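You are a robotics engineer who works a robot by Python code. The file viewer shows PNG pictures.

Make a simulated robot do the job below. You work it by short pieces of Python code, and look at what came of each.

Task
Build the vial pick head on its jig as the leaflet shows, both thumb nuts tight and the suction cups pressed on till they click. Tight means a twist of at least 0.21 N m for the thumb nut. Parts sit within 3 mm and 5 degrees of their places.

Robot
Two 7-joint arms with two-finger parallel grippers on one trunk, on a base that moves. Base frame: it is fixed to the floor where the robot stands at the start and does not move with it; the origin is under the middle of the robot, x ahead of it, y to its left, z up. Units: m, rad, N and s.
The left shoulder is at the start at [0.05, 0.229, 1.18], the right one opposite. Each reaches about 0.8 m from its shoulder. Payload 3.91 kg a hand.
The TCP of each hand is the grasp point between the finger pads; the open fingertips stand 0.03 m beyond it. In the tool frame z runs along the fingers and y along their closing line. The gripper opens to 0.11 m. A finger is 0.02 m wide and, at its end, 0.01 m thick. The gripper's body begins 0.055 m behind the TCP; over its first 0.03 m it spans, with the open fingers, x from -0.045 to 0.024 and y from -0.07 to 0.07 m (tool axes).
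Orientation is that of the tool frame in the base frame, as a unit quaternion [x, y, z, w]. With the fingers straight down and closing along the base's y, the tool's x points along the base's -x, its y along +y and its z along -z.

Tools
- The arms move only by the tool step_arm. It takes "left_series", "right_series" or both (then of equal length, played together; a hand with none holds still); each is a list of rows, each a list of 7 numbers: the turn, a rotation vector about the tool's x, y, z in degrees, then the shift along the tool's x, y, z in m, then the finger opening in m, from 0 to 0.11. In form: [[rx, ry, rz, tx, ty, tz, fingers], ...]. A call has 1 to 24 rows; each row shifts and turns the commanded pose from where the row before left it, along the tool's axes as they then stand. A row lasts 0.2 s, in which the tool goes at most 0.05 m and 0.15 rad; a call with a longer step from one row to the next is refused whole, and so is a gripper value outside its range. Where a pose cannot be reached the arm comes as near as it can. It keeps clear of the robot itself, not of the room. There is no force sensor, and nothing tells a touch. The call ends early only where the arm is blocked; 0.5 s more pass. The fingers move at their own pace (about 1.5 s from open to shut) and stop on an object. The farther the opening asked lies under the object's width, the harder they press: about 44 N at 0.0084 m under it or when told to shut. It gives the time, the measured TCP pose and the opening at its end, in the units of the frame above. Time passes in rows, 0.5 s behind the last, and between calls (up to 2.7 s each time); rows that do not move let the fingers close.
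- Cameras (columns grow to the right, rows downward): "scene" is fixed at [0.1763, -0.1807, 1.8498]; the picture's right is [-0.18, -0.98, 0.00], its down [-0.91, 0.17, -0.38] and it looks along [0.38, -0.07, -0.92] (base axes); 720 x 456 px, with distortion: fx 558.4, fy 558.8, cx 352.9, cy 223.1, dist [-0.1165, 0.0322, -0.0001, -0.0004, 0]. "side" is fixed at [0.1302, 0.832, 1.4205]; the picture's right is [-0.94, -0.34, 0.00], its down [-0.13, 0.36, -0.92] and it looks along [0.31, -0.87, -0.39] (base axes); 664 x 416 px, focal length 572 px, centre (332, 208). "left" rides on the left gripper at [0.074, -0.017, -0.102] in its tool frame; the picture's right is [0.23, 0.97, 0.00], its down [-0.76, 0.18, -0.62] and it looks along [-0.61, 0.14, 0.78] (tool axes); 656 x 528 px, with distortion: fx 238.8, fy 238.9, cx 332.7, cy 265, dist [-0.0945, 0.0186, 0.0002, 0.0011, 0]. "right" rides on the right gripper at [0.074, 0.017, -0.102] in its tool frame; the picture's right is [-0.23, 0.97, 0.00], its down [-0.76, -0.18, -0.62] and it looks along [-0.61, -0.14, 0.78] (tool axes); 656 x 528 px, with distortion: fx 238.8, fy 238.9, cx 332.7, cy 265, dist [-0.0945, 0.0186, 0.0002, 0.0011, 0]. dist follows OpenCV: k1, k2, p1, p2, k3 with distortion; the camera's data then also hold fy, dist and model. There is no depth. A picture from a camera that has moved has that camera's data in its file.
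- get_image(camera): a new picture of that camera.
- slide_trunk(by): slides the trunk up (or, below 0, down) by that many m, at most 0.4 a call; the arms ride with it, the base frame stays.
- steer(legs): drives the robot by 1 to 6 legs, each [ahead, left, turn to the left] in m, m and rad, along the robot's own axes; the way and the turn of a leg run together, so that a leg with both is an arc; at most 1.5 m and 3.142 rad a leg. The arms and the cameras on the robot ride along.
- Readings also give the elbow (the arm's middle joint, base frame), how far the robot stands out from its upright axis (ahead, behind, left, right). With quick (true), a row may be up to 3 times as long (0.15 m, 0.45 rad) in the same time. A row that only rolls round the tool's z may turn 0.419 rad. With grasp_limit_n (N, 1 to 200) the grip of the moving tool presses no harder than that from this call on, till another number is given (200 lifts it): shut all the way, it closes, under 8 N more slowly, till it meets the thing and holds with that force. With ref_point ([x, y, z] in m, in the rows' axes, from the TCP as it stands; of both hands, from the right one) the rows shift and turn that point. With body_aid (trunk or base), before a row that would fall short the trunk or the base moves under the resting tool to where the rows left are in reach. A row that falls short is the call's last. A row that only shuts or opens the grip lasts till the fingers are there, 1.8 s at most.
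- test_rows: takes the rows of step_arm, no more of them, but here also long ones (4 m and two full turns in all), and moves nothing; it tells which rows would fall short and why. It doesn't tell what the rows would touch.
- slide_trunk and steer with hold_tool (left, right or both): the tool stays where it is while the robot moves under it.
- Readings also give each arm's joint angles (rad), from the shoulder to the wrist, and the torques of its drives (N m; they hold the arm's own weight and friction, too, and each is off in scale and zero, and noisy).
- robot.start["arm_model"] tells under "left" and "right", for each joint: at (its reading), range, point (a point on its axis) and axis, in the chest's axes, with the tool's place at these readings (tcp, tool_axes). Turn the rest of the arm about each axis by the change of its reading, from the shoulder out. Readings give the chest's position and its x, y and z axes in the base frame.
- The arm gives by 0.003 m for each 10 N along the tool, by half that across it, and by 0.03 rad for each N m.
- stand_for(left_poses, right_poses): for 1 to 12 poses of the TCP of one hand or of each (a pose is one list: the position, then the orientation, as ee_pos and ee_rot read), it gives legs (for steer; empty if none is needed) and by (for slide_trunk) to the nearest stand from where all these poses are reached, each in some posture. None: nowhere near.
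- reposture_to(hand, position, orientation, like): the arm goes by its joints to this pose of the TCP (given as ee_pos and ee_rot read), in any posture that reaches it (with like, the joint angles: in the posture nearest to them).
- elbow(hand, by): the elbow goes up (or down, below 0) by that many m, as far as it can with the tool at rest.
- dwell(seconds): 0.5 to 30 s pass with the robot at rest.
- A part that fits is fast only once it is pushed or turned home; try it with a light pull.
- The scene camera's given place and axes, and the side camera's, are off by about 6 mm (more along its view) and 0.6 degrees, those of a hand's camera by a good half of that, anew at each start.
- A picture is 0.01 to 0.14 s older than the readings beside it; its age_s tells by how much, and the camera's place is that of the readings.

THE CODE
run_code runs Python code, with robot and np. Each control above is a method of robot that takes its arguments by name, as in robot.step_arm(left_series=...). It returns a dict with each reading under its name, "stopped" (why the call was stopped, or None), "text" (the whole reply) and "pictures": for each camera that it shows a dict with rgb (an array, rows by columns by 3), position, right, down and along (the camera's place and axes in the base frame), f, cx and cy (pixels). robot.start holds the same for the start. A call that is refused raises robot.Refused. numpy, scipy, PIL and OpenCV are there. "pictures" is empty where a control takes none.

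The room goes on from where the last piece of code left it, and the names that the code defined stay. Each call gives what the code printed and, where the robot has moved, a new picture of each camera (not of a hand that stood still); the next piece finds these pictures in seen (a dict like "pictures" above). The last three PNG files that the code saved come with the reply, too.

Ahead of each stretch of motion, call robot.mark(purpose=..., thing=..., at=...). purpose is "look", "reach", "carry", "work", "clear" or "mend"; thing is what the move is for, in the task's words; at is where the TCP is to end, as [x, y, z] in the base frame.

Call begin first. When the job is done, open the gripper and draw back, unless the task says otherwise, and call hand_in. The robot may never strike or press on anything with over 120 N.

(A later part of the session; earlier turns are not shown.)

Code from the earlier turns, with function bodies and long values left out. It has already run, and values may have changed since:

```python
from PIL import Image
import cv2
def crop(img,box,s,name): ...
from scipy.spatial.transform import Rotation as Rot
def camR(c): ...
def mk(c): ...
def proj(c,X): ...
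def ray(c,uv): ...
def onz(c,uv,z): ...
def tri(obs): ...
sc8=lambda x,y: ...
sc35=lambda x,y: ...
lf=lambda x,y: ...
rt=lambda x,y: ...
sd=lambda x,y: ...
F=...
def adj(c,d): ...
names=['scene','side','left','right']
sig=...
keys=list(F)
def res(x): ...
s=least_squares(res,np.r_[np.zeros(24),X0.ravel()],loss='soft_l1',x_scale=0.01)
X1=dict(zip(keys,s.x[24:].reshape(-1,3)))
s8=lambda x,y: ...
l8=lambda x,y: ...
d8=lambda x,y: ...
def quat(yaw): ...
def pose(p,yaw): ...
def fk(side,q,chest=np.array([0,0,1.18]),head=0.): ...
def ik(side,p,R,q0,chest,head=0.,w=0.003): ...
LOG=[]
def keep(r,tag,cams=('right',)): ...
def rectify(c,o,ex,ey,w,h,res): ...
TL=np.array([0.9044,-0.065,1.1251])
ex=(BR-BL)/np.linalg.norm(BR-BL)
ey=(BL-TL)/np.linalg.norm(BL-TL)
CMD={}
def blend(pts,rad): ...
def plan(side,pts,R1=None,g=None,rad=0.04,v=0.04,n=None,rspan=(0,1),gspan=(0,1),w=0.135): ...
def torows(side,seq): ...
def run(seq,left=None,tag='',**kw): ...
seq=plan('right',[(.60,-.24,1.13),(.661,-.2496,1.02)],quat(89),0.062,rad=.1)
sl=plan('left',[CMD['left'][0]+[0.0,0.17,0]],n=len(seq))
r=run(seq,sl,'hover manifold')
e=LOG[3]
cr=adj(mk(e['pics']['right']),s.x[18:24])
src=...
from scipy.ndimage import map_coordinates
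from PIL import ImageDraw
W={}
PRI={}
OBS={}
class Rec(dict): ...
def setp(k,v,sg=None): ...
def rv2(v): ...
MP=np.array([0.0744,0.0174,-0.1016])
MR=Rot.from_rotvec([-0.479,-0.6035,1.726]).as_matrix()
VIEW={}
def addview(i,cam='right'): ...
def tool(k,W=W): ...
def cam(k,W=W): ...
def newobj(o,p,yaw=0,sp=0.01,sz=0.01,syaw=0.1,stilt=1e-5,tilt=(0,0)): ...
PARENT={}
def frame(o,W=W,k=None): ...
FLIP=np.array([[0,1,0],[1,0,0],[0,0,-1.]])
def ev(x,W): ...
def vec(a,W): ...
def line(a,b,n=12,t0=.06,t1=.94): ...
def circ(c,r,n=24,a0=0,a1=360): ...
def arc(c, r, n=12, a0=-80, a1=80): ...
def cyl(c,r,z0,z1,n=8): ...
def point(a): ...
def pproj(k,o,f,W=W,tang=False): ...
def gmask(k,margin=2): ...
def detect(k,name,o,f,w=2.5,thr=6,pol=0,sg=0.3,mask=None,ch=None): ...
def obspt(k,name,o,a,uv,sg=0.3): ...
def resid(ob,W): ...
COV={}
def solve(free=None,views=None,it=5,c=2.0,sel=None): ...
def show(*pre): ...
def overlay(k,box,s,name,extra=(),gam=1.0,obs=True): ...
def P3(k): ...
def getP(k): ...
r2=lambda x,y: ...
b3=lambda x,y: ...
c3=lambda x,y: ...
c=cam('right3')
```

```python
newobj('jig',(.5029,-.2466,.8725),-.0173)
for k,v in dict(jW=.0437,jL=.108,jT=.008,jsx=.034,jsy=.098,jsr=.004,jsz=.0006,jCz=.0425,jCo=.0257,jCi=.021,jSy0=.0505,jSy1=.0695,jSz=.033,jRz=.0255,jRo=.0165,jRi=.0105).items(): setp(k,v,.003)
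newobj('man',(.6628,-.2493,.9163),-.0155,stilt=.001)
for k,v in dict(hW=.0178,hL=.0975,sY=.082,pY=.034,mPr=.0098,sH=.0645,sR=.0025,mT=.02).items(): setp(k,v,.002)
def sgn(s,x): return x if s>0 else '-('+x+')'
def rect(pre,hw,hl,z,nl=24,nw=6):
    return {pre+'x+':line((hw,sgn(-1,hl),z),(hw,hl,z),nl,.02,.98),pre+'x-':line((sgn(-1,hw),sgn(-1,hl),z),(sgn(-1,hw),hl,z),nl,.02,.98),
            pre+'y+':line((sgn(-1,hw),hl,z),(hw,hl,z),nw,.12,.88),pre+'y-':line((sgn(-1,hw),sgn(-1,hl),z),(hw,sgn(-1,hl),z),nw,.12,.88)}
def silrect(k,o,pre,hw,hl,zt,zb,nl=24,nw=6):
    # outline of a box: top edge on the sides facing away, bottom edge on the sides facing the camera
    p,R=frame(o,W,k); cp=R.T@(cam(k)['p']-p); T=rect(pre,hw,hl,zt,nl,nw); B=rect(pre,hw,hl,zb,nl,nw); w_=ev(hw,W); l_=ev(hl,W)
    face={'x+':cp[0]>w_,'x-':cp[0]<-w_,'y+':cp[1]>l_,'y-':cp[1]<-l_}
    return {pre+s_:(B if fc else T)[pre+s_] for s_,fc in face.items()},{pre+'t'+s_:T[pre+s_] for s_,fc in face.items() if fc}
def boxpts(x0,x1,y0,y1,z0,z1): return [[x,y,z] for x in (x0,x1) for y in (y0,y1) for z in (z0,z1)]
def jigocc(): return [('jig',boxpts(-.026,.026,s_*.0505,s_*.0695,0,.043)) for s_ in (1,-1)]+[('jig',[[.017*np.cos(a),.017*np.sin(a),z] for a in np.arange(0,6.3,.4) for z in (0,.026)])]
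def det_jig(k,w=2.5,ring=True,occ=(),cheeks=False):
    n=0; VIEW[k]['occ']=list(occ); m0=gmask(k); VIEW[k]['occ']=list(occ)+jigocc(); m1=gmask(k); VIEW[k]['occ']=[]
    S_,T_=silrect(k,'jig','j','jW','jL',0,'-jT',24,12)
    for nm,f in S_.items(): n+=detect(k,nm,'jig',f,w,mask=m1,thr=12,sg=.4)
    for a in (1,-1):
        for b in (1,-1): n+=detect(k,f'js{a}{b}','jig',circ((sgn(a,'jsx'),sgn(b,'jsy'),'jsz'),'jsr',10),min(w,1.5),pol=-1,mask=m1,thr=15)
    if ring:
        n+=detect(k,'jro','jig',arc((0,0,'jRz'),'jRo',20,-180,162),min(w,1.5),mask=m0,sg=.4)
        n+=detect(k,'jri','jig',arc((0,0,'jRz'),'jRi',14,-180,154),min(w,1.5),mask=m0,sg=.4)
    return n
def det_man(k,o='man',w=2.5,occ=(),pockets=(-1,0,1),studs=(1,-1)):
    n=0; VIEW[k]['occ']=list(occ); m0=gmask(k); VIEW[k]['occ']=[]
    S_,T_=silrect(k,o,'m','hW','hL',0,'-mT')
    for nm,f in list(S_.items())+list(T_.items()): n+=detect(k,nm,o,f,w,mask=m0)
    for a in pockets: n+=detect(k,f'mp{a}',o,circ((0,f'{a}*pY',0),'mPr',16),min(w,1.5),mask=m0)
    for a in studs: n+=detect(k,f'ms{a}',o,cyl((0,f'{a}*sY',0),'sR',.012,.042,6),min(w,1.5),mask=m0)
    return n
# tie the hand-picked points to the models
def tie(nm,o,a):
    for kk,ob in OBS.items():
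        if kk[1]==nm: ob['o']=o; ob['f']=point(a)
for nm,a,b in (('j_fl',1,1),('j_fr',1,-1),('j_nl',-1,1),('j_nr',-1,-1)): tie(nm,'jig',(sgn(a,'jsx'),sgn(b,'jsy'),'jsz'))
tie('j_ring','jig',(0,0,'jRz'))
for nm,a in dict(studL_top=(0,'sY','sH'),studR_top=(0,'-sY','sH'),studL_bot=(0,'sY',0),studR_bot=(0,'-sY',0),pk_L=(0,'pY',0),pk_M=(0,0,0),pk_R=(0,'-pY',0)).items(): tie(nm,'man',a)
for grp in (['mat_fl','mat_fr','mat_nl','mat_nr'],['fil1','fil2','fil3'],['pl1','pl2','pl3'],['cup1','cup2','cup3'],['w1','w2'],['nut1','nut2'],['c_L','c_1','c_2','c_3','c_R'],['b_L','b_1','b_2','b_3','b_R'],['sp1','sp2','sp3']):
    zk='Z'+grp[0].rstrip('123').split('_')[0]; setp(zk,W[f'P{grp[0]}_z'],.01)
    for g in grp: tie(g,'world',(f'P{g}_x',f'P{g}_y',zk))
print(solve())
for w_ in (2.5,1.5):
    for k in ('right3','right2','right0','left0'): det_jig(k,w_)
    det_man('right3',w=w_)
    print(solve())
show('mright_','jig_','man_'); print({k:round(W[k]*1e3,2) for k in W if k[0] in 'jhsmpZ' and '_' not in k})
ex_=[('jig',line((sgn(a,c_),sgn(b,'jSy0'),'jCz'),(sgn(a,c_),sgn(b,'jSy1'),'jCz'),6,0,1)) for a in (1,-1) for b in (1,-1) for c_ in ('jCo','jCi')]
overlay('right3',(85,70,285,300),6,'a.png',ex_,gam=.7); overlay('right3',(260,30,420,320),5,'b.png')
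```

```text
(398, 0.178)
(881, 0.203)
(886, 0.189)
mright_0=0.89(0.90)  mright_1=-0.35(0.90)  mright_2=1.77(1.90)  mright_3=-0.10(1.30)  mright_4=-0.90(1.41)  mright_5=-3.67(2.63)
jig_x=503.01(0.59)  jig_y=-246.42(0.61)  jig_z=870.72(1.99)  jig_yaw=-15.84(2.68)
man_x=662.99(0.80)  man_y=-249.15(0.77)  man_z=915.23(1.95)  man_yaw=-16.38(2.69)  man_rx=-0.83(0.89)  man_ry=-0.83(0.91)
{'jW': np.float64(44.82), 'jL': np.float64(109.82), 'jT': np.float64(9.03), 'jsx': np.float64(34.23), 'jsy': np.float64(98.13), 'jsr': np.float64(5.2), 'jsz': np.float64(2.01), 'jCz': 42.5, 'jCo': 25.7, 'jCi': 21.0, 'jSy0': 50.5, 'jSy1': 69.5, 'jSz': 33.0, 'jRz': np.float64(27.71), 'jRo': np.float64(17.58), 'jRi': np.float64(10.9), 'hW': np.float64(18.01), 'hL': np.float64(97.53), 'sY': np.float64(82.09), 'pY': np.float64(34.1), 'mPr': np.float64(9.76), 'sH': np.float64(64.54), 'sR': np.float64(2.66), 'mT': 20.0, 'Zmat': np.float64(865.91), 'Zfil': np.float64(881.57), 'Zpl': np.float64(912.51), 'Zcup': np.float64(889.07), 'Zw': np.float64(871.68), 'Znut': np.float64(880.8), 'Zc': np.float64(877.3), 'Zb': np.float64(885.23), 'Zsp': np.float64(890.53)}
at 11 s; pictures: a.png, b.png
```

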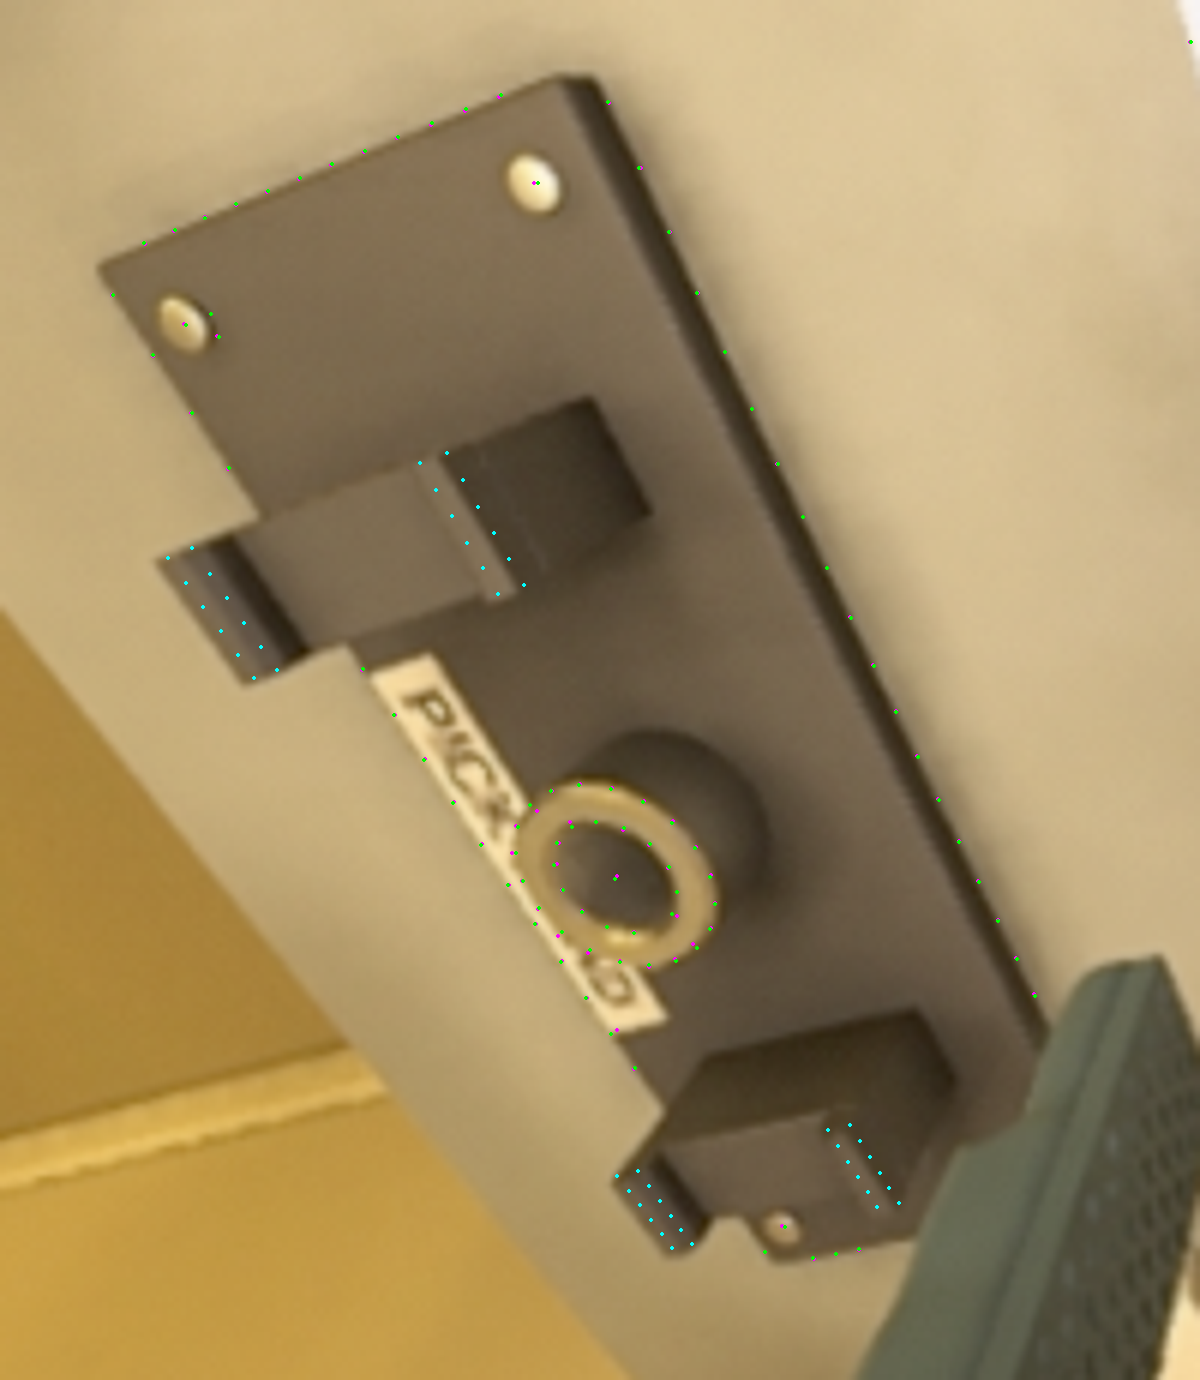

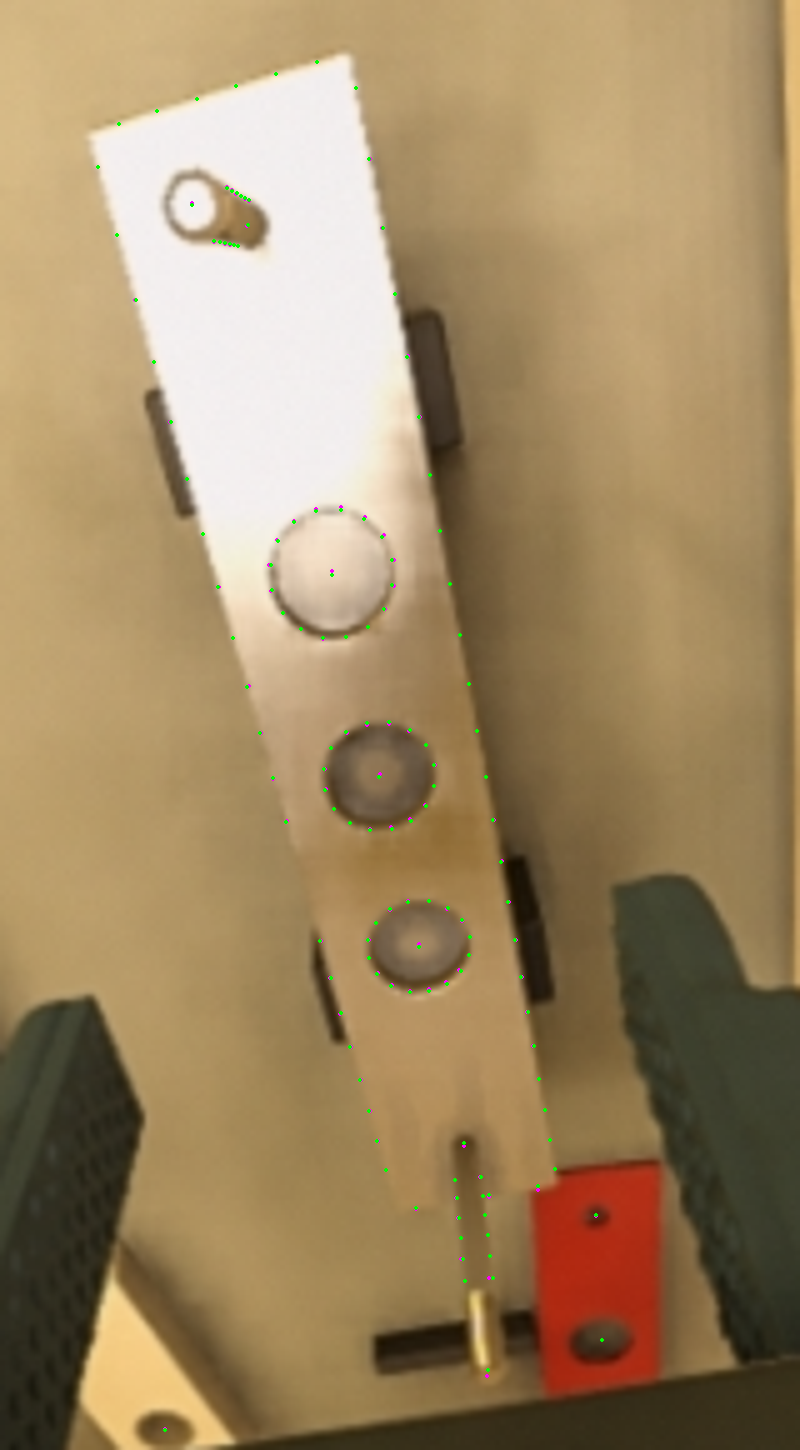

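```python
def det_jig(k,w=2.5,ring=True,occ=(),cheeks=True):
    n=0; VIEW[k]['occ']=list(occ); m0=gmask(k); VIEW[k]['occ']=list(occ)+jigocc(); m1=gmask(k); VIEW[k]['occ']=[]
    S_,T_=silrect(k,'jig','j','jW','jL',0,'-jT',24,12)
    for nm,f in S_.items(): n+=detect(k,nm,'jig',f,w,mask=m1,thr=12,sg=.4)
    for a in (1,-1):
        for b in (1,-1): n+=detect(k,f'js{a}{b}','jig',circ((sgn(a,'jsx'),sgn(b,'jsy'),'jsz'),'jsr',10),min(w,1.5),pol=1,mask=m1,thr=15)
    if ring:
        n+=detect(k,'jro','jig',arc((0,0,'jRz'),'jRo',20,-180,162),min(w,1.5),mask=m0,sg=.4)
        n+=detect(k,'jri','jig',arc((0,0,'jRz'),'jRi',14,-180,154),min(w,1.5),mask=m0,sg=.4)
    return n
W['jsr']=.004
setp('fW',.01,.002); setp('fZ',.03,.0003)
for k,g,pts in (('right3',.0313,[c3(93,997),c3(143,1117),c3(613,888),c3(625,1022)]),('right2',.055,[r2(611,586),r2(651,663),r2(1236,466),r2(1238,557)])):
    for i,(uv,a) in enumerate(zip(pts,[('fW',-g,'fZ'),('-fW',-g,'fZ'),('fW',g,'fZ'),('-fW',g,'fZ')])): obspt(k,f'fing{i}','tool',a,uv,.5)
# saddle corners
obspt('right3','ck1','jig',('-jCo','jSy1','jCz'),b3(156,561)); obspt('right3','ck2','jig',('-jCo','jSy0','jCz'),b3(245,686))
obspt('right3','ck3','jig',('jCo','jSy1','jCz'),b3(441,456)); obspt('right3','ck4','jig',('jCo','jSy0','jCz'),b3(516,595))
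obspt('right3','ck5','jig',('jCi','jSy1','jCz'),b3(414,464)); obspt('right3','ck6','jig',('jCo','jSy1',0),b3(591,396)); obspt('right3','ck7','jig',('jCo','jSy0',0),b3(652,511))
obspt('right3','ck8','jig',('-jCo','-jSy0','jCz'),b3(612,1185)); obspt('right3','ck9','jig',('-jCo','-jSy1','jCz'),b3(667,1256))
setp('jCn',.0185,.003); obspt('right3','ck10','jig',('-jCn','jSy0','jSz'),b3(310,652)); obspt('right3','ck11','jig',('-jCn','-jSy1','jSz'),b3(712,1221))
obspt('side0','ck12','jig',('jCn','jSy1','jSz'),d8(668,592),.5);obspt('side0','ck13','jig',('-jCn','jSy1','jSz'),d8(803,612),.5)
obspt('side0','mb1','man',('hW','hL','-mT'),d8(75,578),.5); obspt('side0','mb2','man',('-hW','hL','-mT'),d8(187,600),.5)
obspt('side0','mt1','man',('hW','hL',0),d8(72,513),.5); obspt('side0','mt2','man',('-hW','hL',0),d8(187,535),.5)
for k in ('right3','right2','right0','left0'): det_jig(k,1.5)
print(solve())
def dims(pre='jhsmpZf'): print({k:round(float(W[k])*1e3,2) for k in W if k[0] in pre and '_' not in k})
show('mright_','jig_','man_','right3_'); dims()
print({kk[1]:resid(ob,W).round(1) for kk,ob in OBS.items() if kk[1][:2] in('fi','ck','mb','mt') and kk[1][:3]!='fil'})
print(tool('right3')[0]-CMD['right'][0],Rot.from_matrix(tool('right3')[1]@CMD['right'][1].T).as_rotvec())
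ex_=[('man',cyl((0,0,0),.01,-.05,-.018,8))]+[('man',f) for f in rect('','hW','hL','-mT').values()]
overlay('side0',(235,160,420,270),8,'a.png',ex_)
```

```text
(1043, 0.193)
mright_0=-0.87(0.30)  mright_1=-0.18(0.26)  mright_2=4.70(0.45)  mright_3=0.36(1.21)  mright_4=-1.05(1.32)  mright_5=-1.80(1.86)
jig_x=503.75(0.44)  jig_y=-246.91(0.46)  jig_z=869.11(0.88)  jig_yaw=-17.89(1.93)
man_x=663.26(0.54)  man_y=-249.96(0.56)  man_z=913.20(0.81)  man_yaw=-18.45(1.96)  man_rx=-1.04(0.88)  man_ry=-0.81(0.90)
right3_0=0.27(0.54)  right3_1=0.72(0.49)  right3_2=0.46(0.45)  right3_3=-0.05(1.23)  right3_4=0.10(1.20)  right3_5=-0.48(1.02)
{'jW': 44.57, 'jL': 109.41, 'jT': 9.48, 'jsx': 33.91, 'jsy': 97.76, 'jsr': 3.41, 'jsz': 2.27, 'jCz': 44.52, 'jCo': 25.41, 'jCi': 21.88, 'jSy0': 50.13, 'jSy1': 69.37, 'jSz': 35.08, 'jRz': 27.4, 'jRo': 17.57, 'jRi': 10.89, 'hW': 17.95, 'hL': 97.22, 'sY': 81.84, 'pY': 33.99, 'mPr': 9.73, 'sH': 64.52, 'sR': 2.65, 'mT': 21.18, 'Zmat': 864.42, 'Zfil': 880.03, 'Zpl': 910.86, 'Zcup': 887.5, 'Zw': 870.17, 'Znut': 879.25, 'Zc': 875.51, 'Zb': 883.41, 'Zsp': 888.97, 'fW': 9.18, 'fZ': 29.94, 'jCn': 19.88}
{'fing0': array([-0.2, -0. ]), 'fing1': array([0.4, 0.5]), 'fing2': array([ 0.1, -3.4]), 'fing3': array([-0.3, -1.8]), 'ck1': array([0.1, 0.1]), 'ck2': array([ 0. , -0.2]), 'ck3': array([-1.1,  0.1]), 'ck4': array([-0.3, -0.5]), 'ck5': array([0., 0.]), 'ck6': array([ 0.7, -0.6]), 'ck7': array([ 0.8, -0.1]), 'ck8': array([-0.1, -0.4]), 'ck9': array([0.2, 0. ]), 'ck10': array([0.4, 0.3]), 'ck11': array([-0.1, -0.1]), 'ck12': array([-1.1, -0.7]), 'ck13': array([-0.2, -0.2]), 'mb1': array([ 0., -0.]), 'mb2': array([ 1. , -0.2]), 'mt1': array([-0.1, -0.9]), 'mt2': array([ 0.6, -1.1])}
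[-0.0007 -0.0008 -0.0008] [-0.0019  0.0017 -0.0026]
at 11 s; pictures: a.png
```

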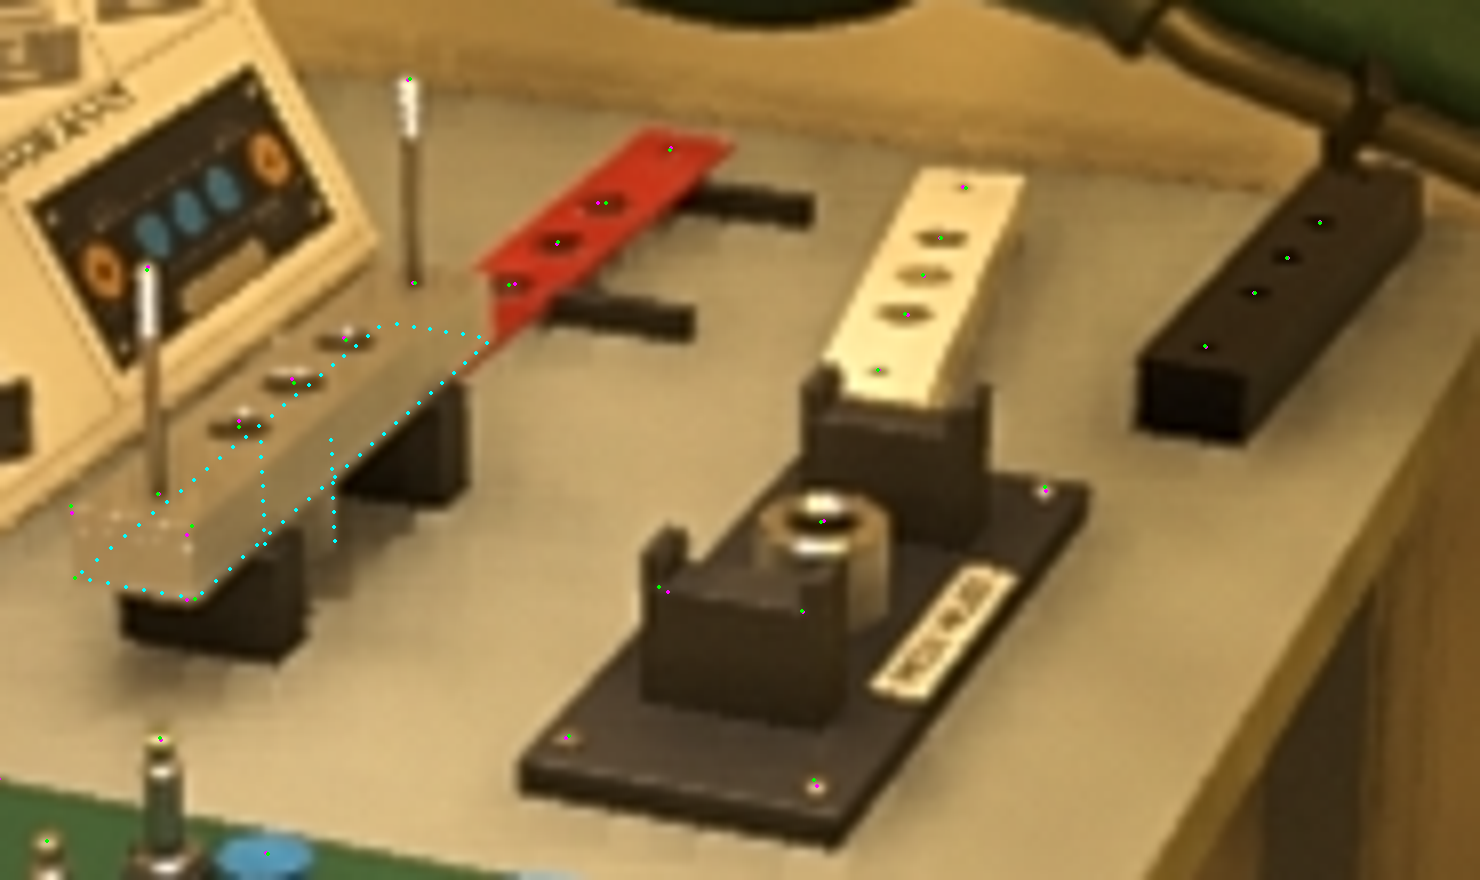

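```python
def fing(g): 
    return [('tool',line((a,s_*g,'fZ'),(a,s_*g,-.04),15,0,1)) for a in ('fW','-fW') for s_ in (1,-1)]+[('tool',line(('fW',s_*g,'fZ'),('-fW',s_*g,'fZ'),6,0,1)) for s_ in (1,-1)]
overlay('right3',(215,190,455,330),6,'a.png',fing(.0313),gam=.6)
overlay('right2',(170,180,520,330),4.4,'b.png',fing(.055),gam=.6)
```

```text
at 11 s; pictures: a.png, b.png
```

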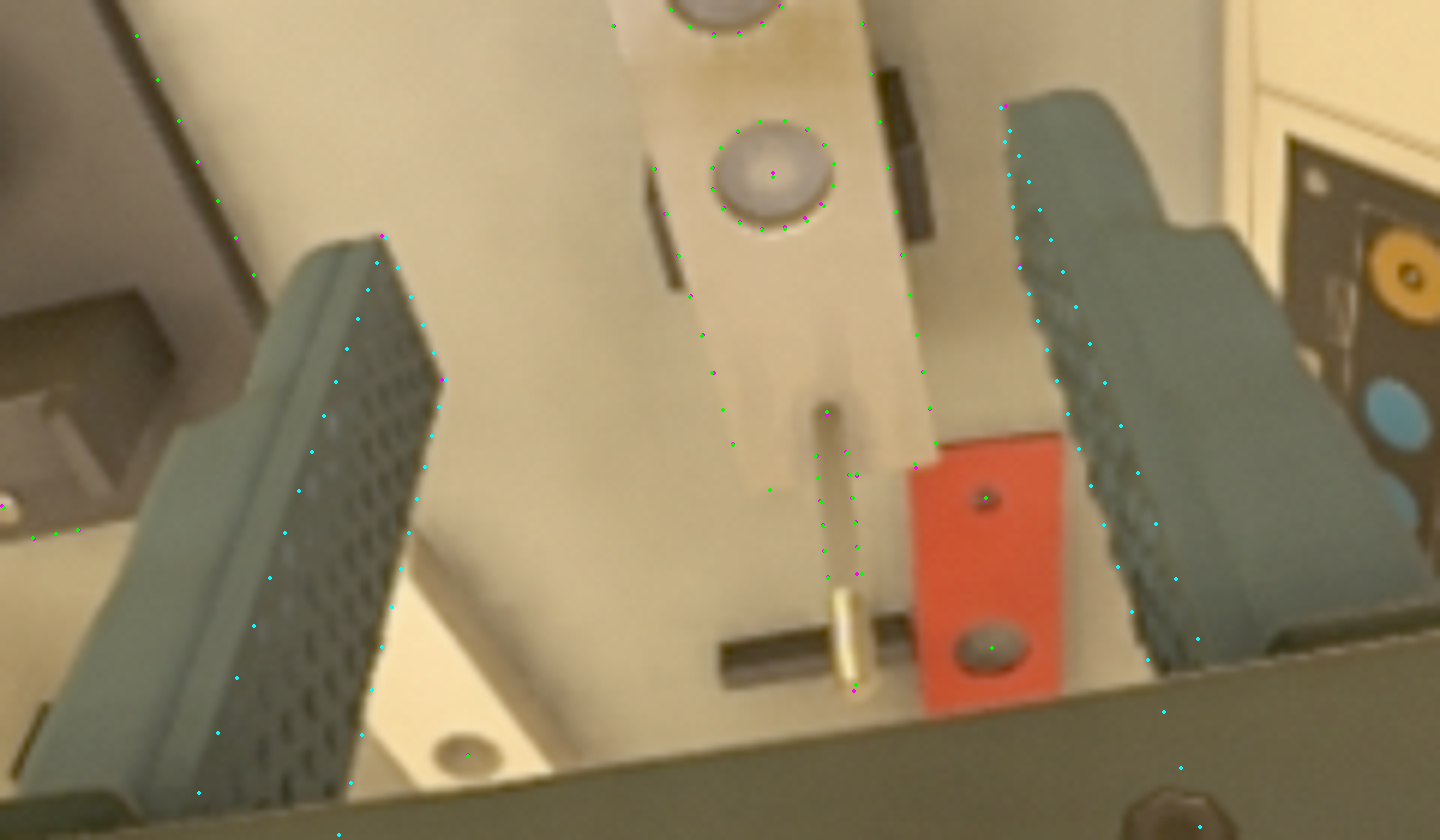

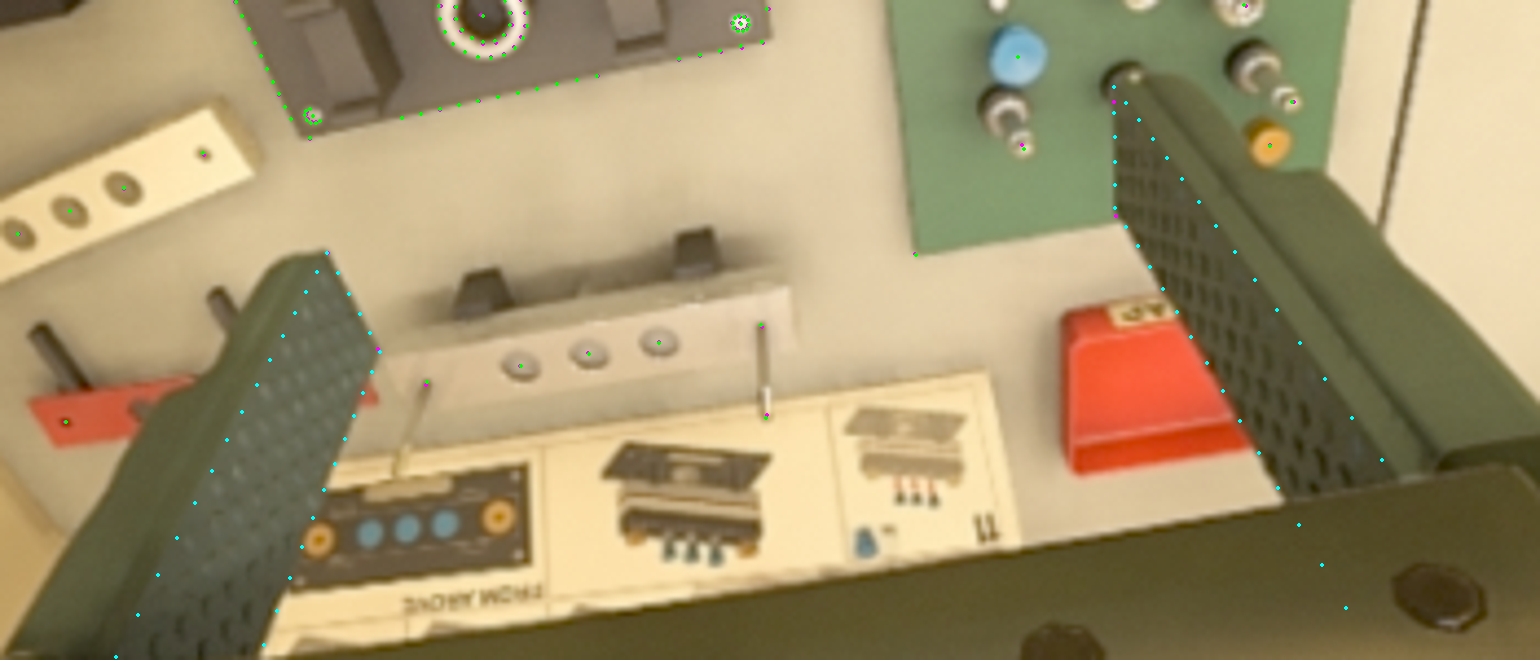

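```python
OBS.pop(('right2','fing2')); OBS.pop(('right2','fing3'))
def det_fing(k,w=1.5):
    g=LOG[int(k[5:])]['r']['right_finger_gap']/2; z=np.zeros(VIEW[k]['f'].shape[:2],np.uint8); n=0
    for s_ in (1,-1):
        n+=detect(k,f'ft{s_}','tool',line(('fW',s_*g,'fZ'),('-fW',s_*g,'fZ'),6,.15,.85),w,mask=z,thr=20,sg=.4)
        n+=detect(k,f'fe{s_}','tool',line(('-fW',s_*g,'fZ'),('-fW',s_*g,-.01),8,.1,1),w,mask=z,thr=20,sg=.5)
    return n
for k in ('right0','right2','right3'): det_fing(k)
print(solve()); show('mright_','jig_','man_','fW')
def offs(k):
    i=int(k[5:]); p,R=tool(k); return p-LOG[i]['cmd'][0], R@LOG[i]['cmd'][1].T
def aim(k,p,R):
    dp,dR=offs(k); return np.array(p)-dp, dR.T@R
def hold(g,n=1): return [(CMD['right'][0],CMD['right'][1],g)]*n
def then(seq,g,n=1): return seq+[(seq[-1][0],seq[-1][1],g)]*n
p,R=frame('man'); tp,tR=aim('right3',p+[0,0,.013],quat(90+np.degrees(W['man_yaw'])))
robot.mark(purpose='reach',thing='manifold bar with studs',at=list(map(float,tp)))
seq=plan('right',[tp+[0,0,.04],tp],tR,0.054,v=.03,rspan=(0,.5))
r=run(then(seq,0.027),tag='grip manifold')
```

```text
(1118, 0.196)
mright_0=-0.68(0.19)  mright_1=-0.03(0.21)  mright_2=4.41(0.33)  mright_3=0.71(1.01)  mright_4=-1.35(1.28)  mright_5=-1.90(1.39)
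jig_x=503.75(0.43)  jig_y=-246.87(0.45)  jig_z=869.37(0.84)  jig_yaw=-17.75(1.55)
man_x=663.33(0.53)  man_y=-249.90(0.53)  man_z=913.43(0.77)  man_yaw=-18.31(1.60)  man_rx=-1.06(0.88)  man_ry=-0.76(0.90)
fW=9.26(0.11)
4 grip manifold t 13.1 cmd [ 0.6641 -0.249   0.9272] meas-cmd mm [-1.6 -1.4  0.9] rot mrad [ 2. -3. -4.] gap 0.036
   q [1.269, 0.77, -1.552, 1.401, -1.754, 1.34, -0.899] tau [13.35, 1.71, 5.99, 1.05, -0.01, -0.09, -0.02] elbow [0.4189, -0.4134, 1.1892] chest 1.2573
at 13 s; pictures: scene, right, side
```

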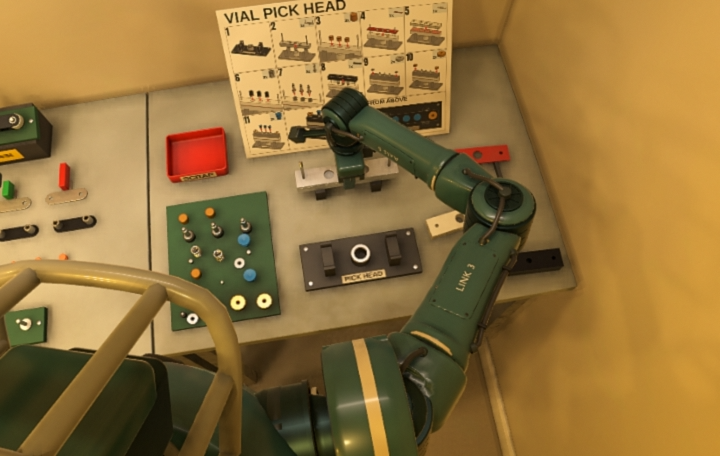

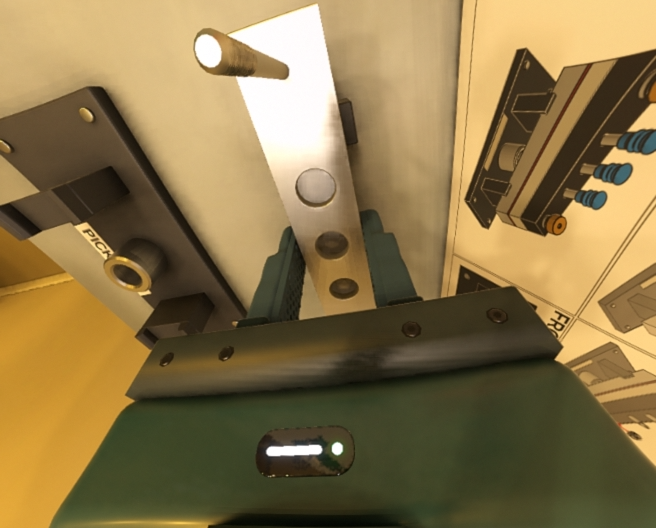

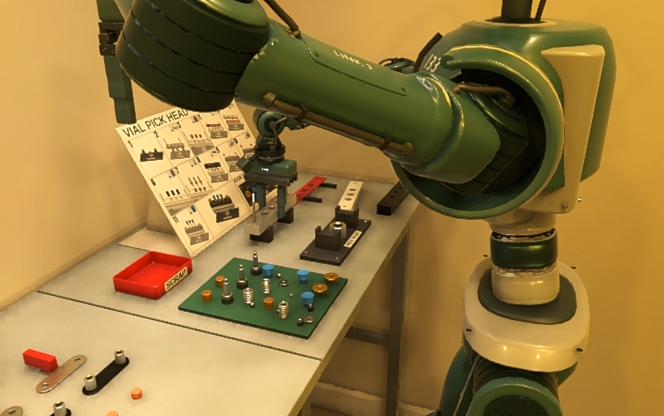

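```python
def held(o,src,k,stilt=.01,sp=.003):
    # object o riding in the hand, first guess from its place src as seen in view k
    p,R=frame(src,W,k) if isinstance(src,str) else src; p0,R0=tool(k); R0=R0@FLIP
    pl=R0.T@(p-p0); Rl=R0.T@R; yaw=np.arctan2(Rl[1,0],Rl[0,0]); t=Rot.from_matrix(rv2([0,0,-yaw])@Rl).as_rotvec()
    PARENT[o]='tool'; newobj(o,pl,yaw,sp,sp,.02,stilt,t[:2])
def place(o,k,p,R):
    # tool pose that brings held object o to (p,R)
    po,Ro=frame(o,W,k); pt,Rt=tool(k); dR=R@Ro.T
    return p+dR@(pt-po), dR@Rt
k=addview(4); held('manH','man',k)
for w_ in (3,1.5):
    det_jig(k,w_); det_man(k,'manH',w_,studs=(1,)); print(solve())
show('mright_','jig_','man_','manH_','right4_'); dims(); print(offs(k)[0],Rot.from_matrix(offs(k)[1]).as_rotvec())
overlay(k,(0,0,440,360),3.3,'a.png')
pj,Rj=frame('jig')
tp,tR=aim(k,*place('manH',k,pj+[0,0,.090],Rj)); print(tp)
robot.mark(purpose='carry',thing='manifold bar with studs',at=list(map(float,tp-[0,0,.034])))
p0=CMD['right'][0]
r=run(plan('right',[p0+[0,0,.058],tp+[0,0,.012],tp],tR,rad=[.035,.03],v=.035),tag='manifold over jig')
```

```text
(1273, 0.205)
(1289, 0.205)
mright_0=-0.67(0.17)  mright_1=-0.07(0.19)  mright_2=4.41(0.33)  mright_3=0.42(0.93)  mright_4=-1.43(1.09)  mright_5=-1.91(1.31)
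jig_x=503.81(0.35)  jig_y=-246.97(0.37)  jig_z=869.58(0.67)  jig_yaw=-17.95(1.46)
man_x=663.37(0.39)  man_y=-249.99(0.43)  man_z=913.56(0.64)  man_yaw=-18.19(1.54)  man_rx=-1.22(0.86)  man_ry=-0.74(0.89)
manH_x=-0.17(0.07)  manH_y=0.50(0.19)  manH_z=-13.72(0.40)  manH_yaw=-0.25(1.50)  manH_rx=-2.44(2.02)  manH_ry=5.72(3.85)
right4_0=-0.14(0.42)  right4_1=0.35(0.39)  right4_2=-0.30(0.42)  right4_3=-0.04(1.19)  right4_4=-0.82(1.25)  right4_5=0.00(1.11)
{'jW': 44.48, 'jL': 109.34, 'jT': 9.95, 'jsx': 33.9, 'jsy': 97.79, 'jsr': 3.47, 'jsz': 2.3, 'jCz': 44.46, 'jCo': 25.37, 'jCi': 21.91, 'jSy0': 50.14, 'jSy1': 69.39, 'jSz': 35.03, 'jRz': 27.32, 'jRo': 17.71, 'jRi': 10.77, 'hW': 17.93, 'hL': 97.29, 'sY': 81.83, 'pY': 34.13, 'mPr': 9.64, 'sH': 64.58, 'sR': 2.71, 'mT': 21.14, 'Zmat': 864.74, 'Zfil': 880.35, 'Zpl': 911.2, 'Zcup': 887.83, 'Zw': 870.49, 'Znut': 879.59, 'Zc': 875.89, 'Zb': 883.79, 'Zsp': 889.3, 'fW': 9.26, 'fZ': 29.95, 'jCn': 19.86}
[-0.0008 -0.0017  0.0002] [ 0.0032 -0.0032 -0.0038]
[ 0.5046 -0.2458  0.9731]
5 manifold over jig t 15.2 cmd [ 0.5046 -0.2458  0.9731] meas-cmd mm [ 1.3  0.1 -1. ] rot mrad [ 5. -2. -6.] gap 0.036
   q [1.281, 1.155, -1.574, 2.143, -1.819, 1.405, -0.538] tau [9.75, 1.69, 6.87, 1.77, -0.06, -0.04, 0.02] elbow [0.3317, -0.4845, 1.2168] chest 1.2566
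at 15 s; pictures: scene, right, side, a.png
```

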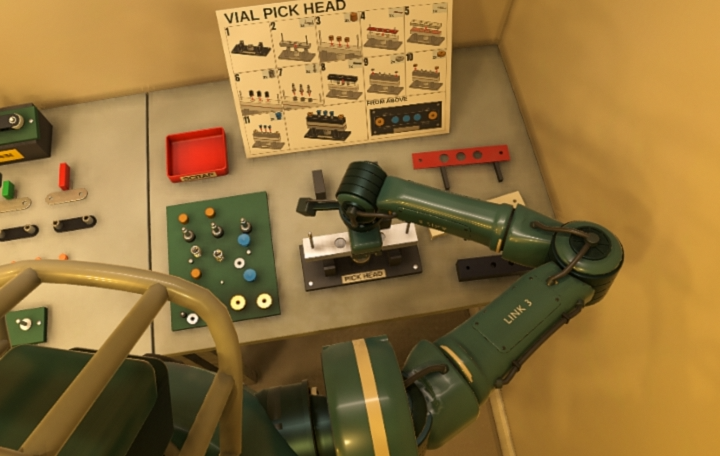

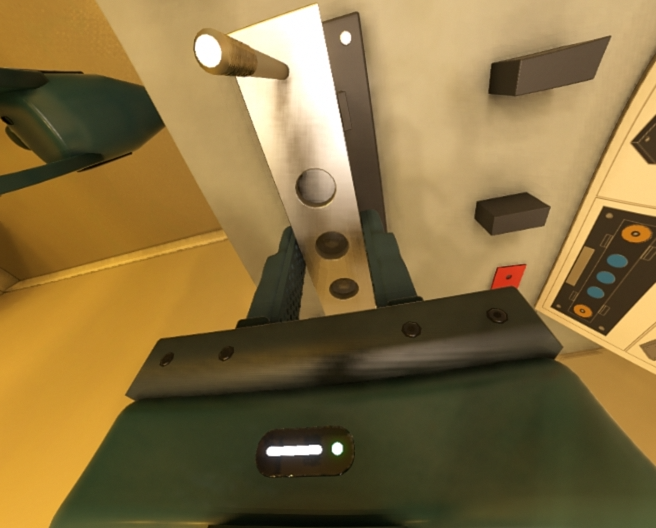

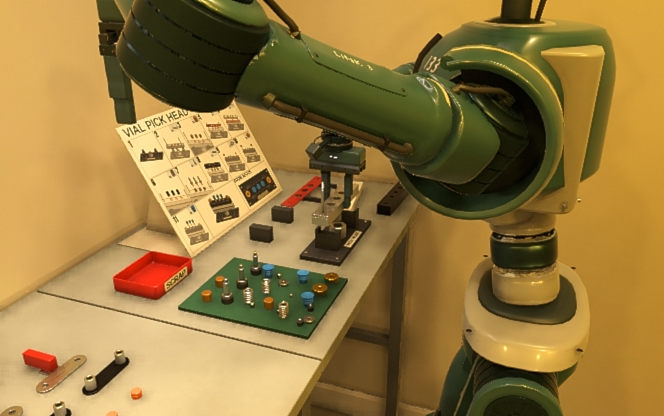

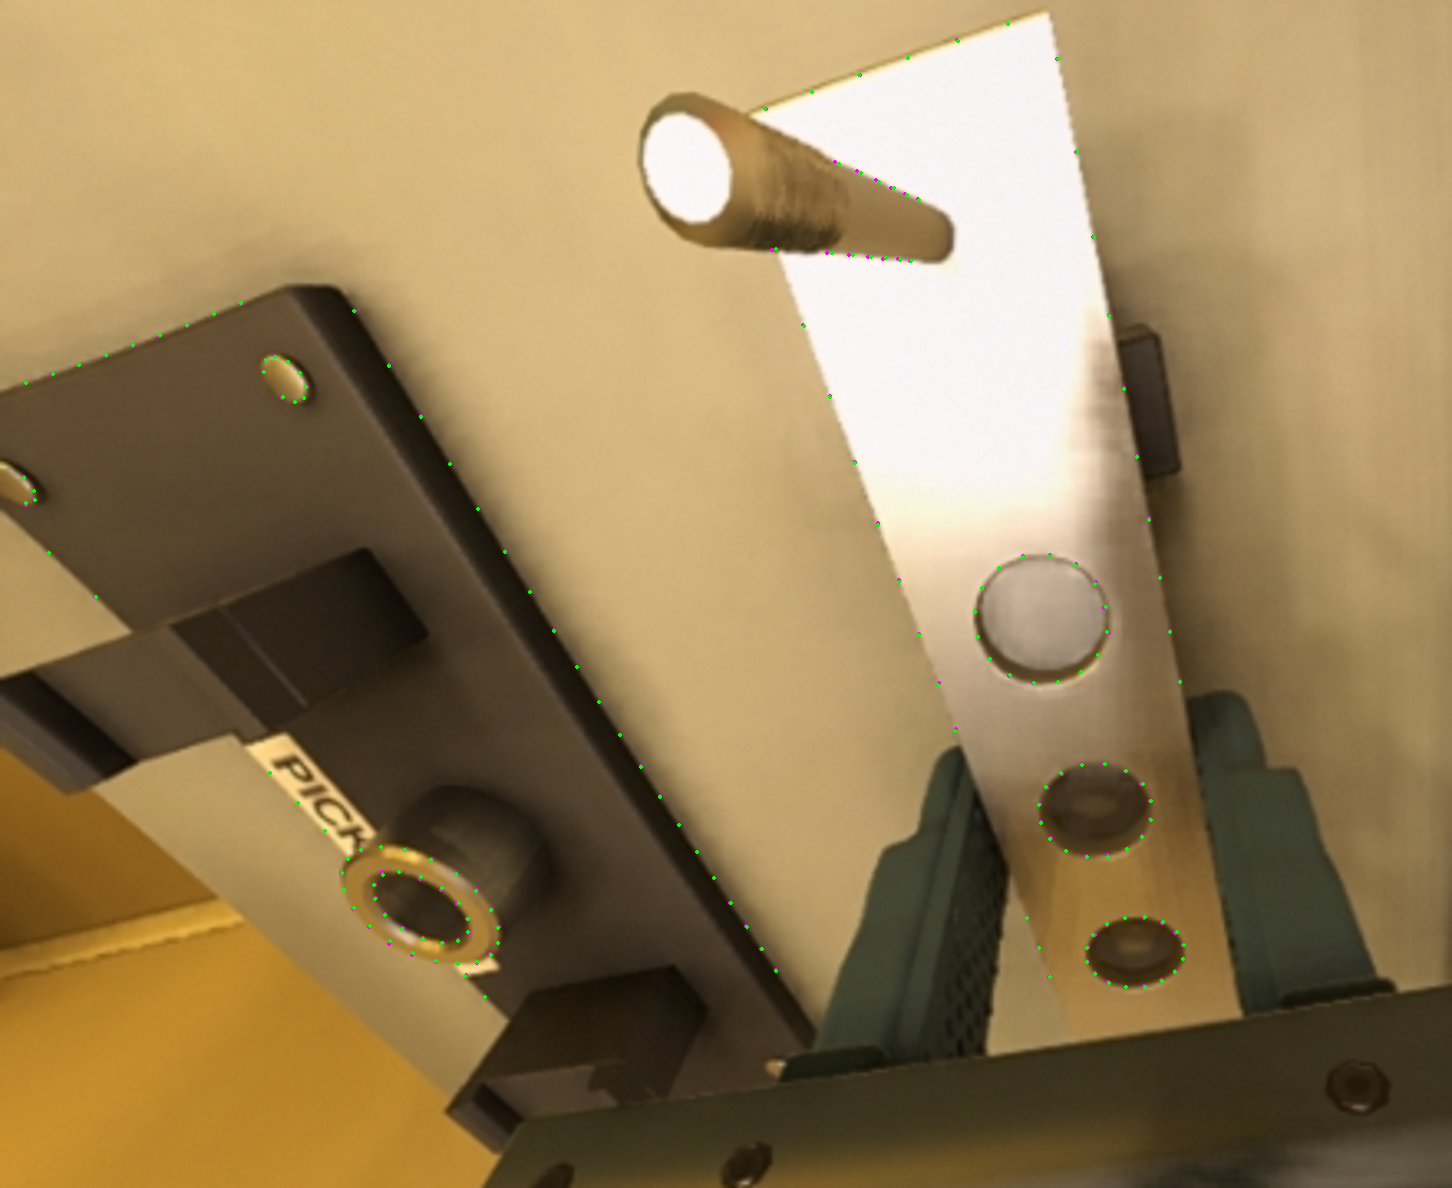

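```python
k=addview(5)
mocc=lambda o:[(o,boxpts(-.018,.018,-.0975,.0975,-.021,0))]
for w_ in (3,1.5):
    det_jig(k,w_,ring=False,occ=mocc('manH')); det_man(k,'manH',w_,studs=(1,)); print(solve())
show('manH_','right5_'); print(offs(k)[0],Rot.from_matrix(offs(k)[1]).as_rotvec())
def rel(o,ref,k):
    p,R=frame(o,W,k); p0,R0=frame(ref,W,k); print(o,'in',ref,'mm',(R0.T@(p-p0)*1e3).round(2),'mrad',(Rot.from_matrix(R0.T@R).as_rotvec()*1e3).round(1))
rel('manH','jig',k)
ex_=[('jig',line((sgn(a,c_),sgn(b,'jSy0'),'jCz'),(sgn(a,c_),sgn(b,'jSy1'),'jCz'),6,0,1)) for a in (1,) for b in (1,-1) for c_ in ('jCo','jCi')]
overlay(k,(280,0,440,250),5.5,'a.png',ex_,gam=.7)
VIEW['side5']=dict(c=mk(seen['side']),kind='side',f=seen['side']['rgb'].astype(np.float32))
ex_=[('jig',circ((0,0,'jRz'),'jRi',16))]+[('jig',cyl((0,0,0),.01,.04,.069,8))]
overlay('side5',(290,170,380,270),11,'b.png',ex_,gam=.8)
```

```text
(1406, 0.207)
(1405, 0.206)
manH_x=-0.15(0.06)  manH_y=0.48(0.19)  manH_z=-13.73(0.40)  manH_yaw=-0.53(1.41)  manH_rx=-2.06(1.76)  manH_ry=6.82(3.15)
right5_0=0.15(0.34)  right5_1=0.33(0.34)  right5_2=-0.06(0.57)  right5_3=0.21(1.45)  right5_4=-0.04(1.46)  right5_5=-0.21(1.13)
[ 0.0012 -0.0006 -0.0004] [ 0.006  -0.0016 -0.0059]
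manH in jig mm [ 2.02  1.32 89.44] mrad [ 3.1  2.7 -2.5]
at 15 s; pictures: a.png, b.png
```

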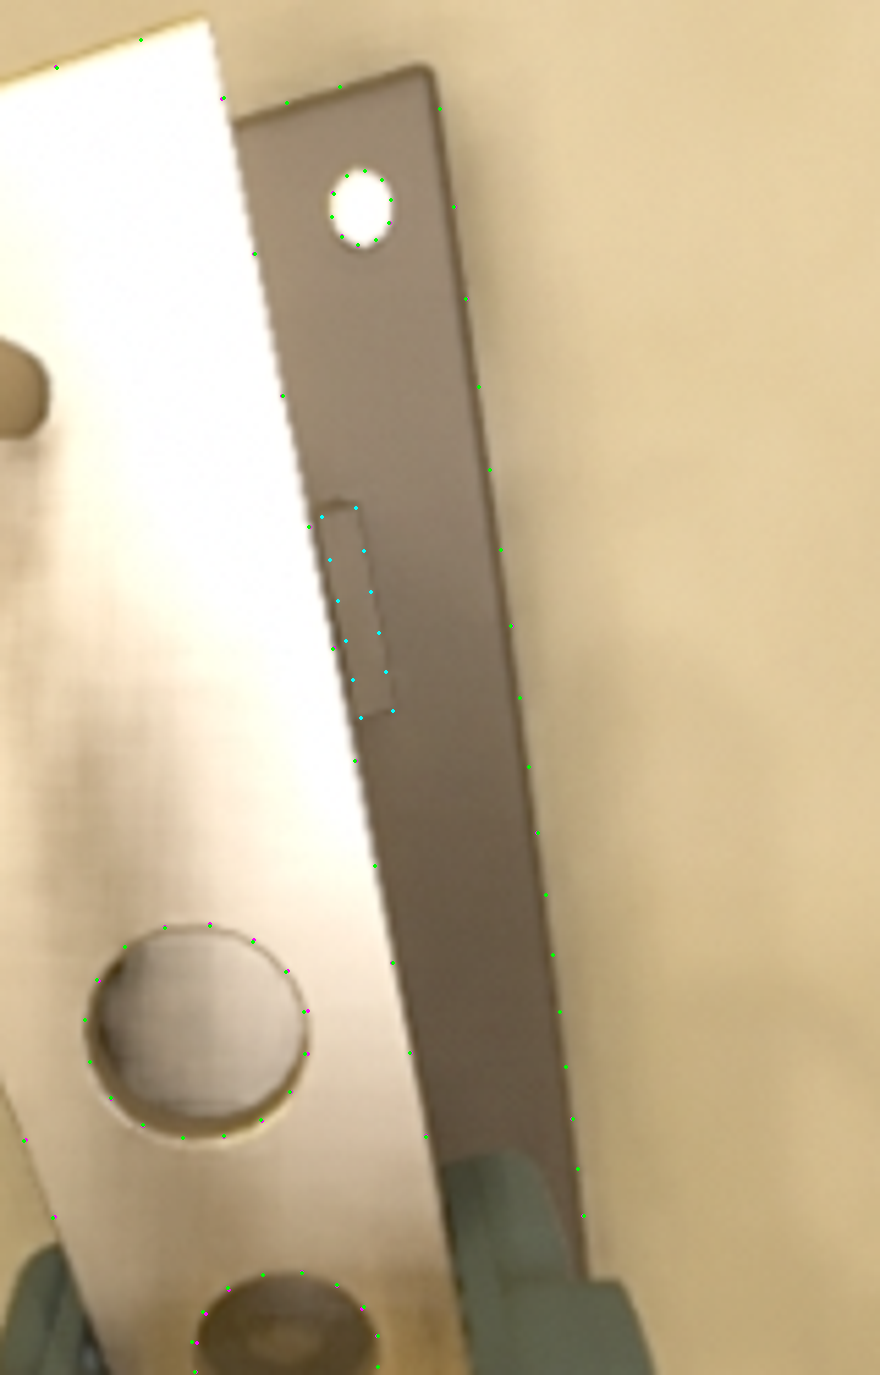

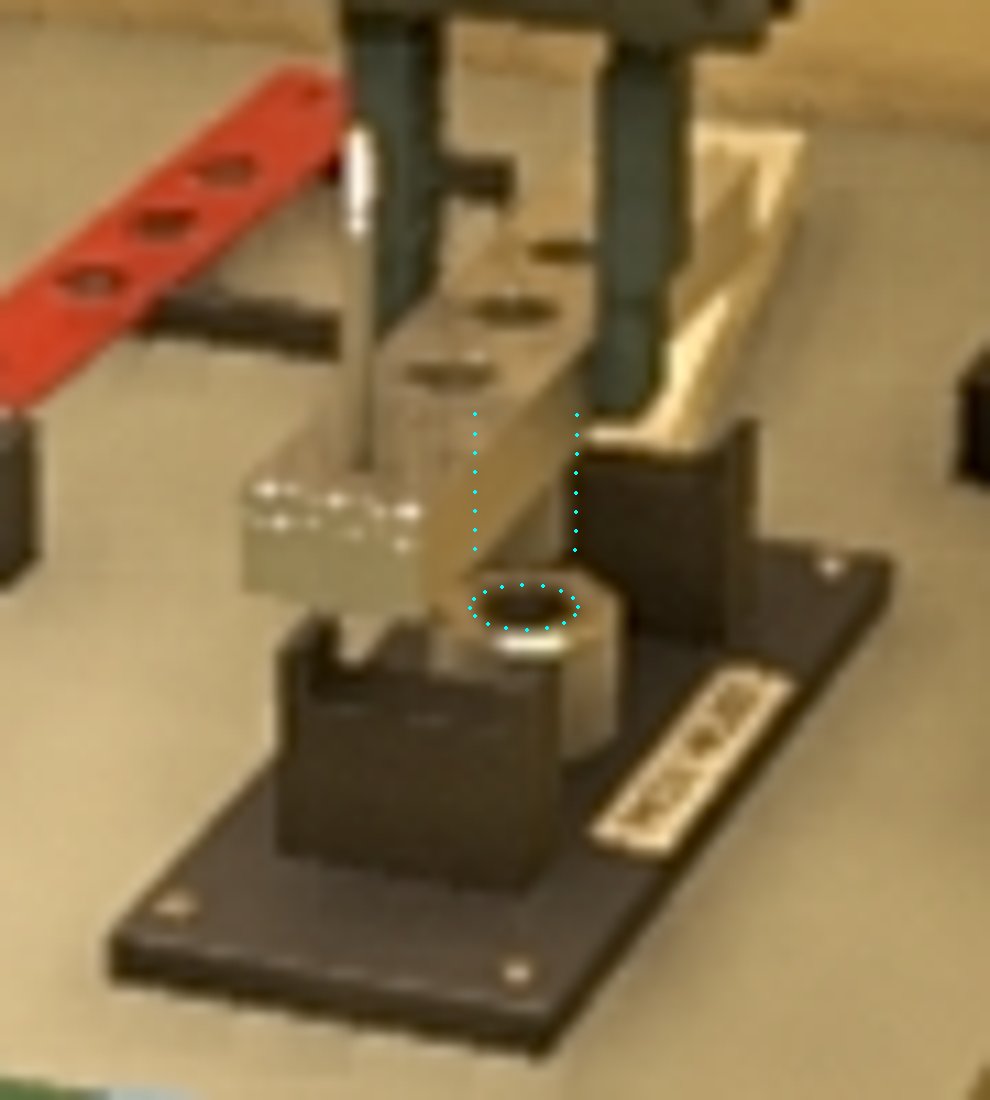

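```python
setp('manH_ry',0,.0015); setp('sTr',.002,.001)
for kk in ('right4','right5'):
    for w_ in (4,1.5): detect(kk,'stop','manH',circ((0,'sY','sH'),'sTr',16),w_,pol=1,thr=20)
print(solve()); show('manH_','sTr'); rel('manH','jig',k)
pj,Rj=frame('jig')
tp,tR=aim(k,*place('manH',k,pj+[0,0,.081],Rj)); print(tp-CMD['right'][0])
r=run(plan('right',[tp],tR,n=2),tag='manifold at mouth')
k=addview(len(LOG)-1)
for w_ in (3,1.5):
    det_jig(k,w_,ring=False,occ=mocc('manH')); det_man(k,'manH',w_,studs=(1,)); solve([k+'_'],[k])
print(offs(k)[0],Rot.from_matrix(offs(k)[1]).as_rotvec()); rel('manH','jig',k)
```

```text
(1419, 0.207)
manH_x=-0.16(0.06)  manH_y=0.54(0.19)  manH_z=-13.67(0.39)  manH_yaw=0.17(1.38)  manH_rx=-5.32(1.36)  manH_ry=0.77(1.18)
sTr=2.01(0.02)
manH in jig mm [ 1.98  1.35 89.57] mrad [-0.2 -3.3 -1.9]
[-0.002  -0.0013 -0.0086]
6 manifold at mouth t 16.0 cmd [ 0.5027 -0.2471  0.9645] meas-cmd mm [-0.1 -0.2 -1.2] rot mrad [ 5. -2.  1.] gap 0.036
   q [1.26, 1.157, -1.585, 2.142, -1.841, 1.384, -0.546] tau [9.69, 1.46, 6.73, 1.35, 0.01, -0.1, -0.05] elbow [0.3263, -0.4873, 1.2175] chest 1.2566
[ 0.0003 -0.0004 -0.0011] [ 0.0046 -0.0027  0.0029]
manH in jig mm [-0.92  0.13 80.29] mrad [-1.4 -1.2  8.8]
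at 16 s; pictures: scene, right, side
```

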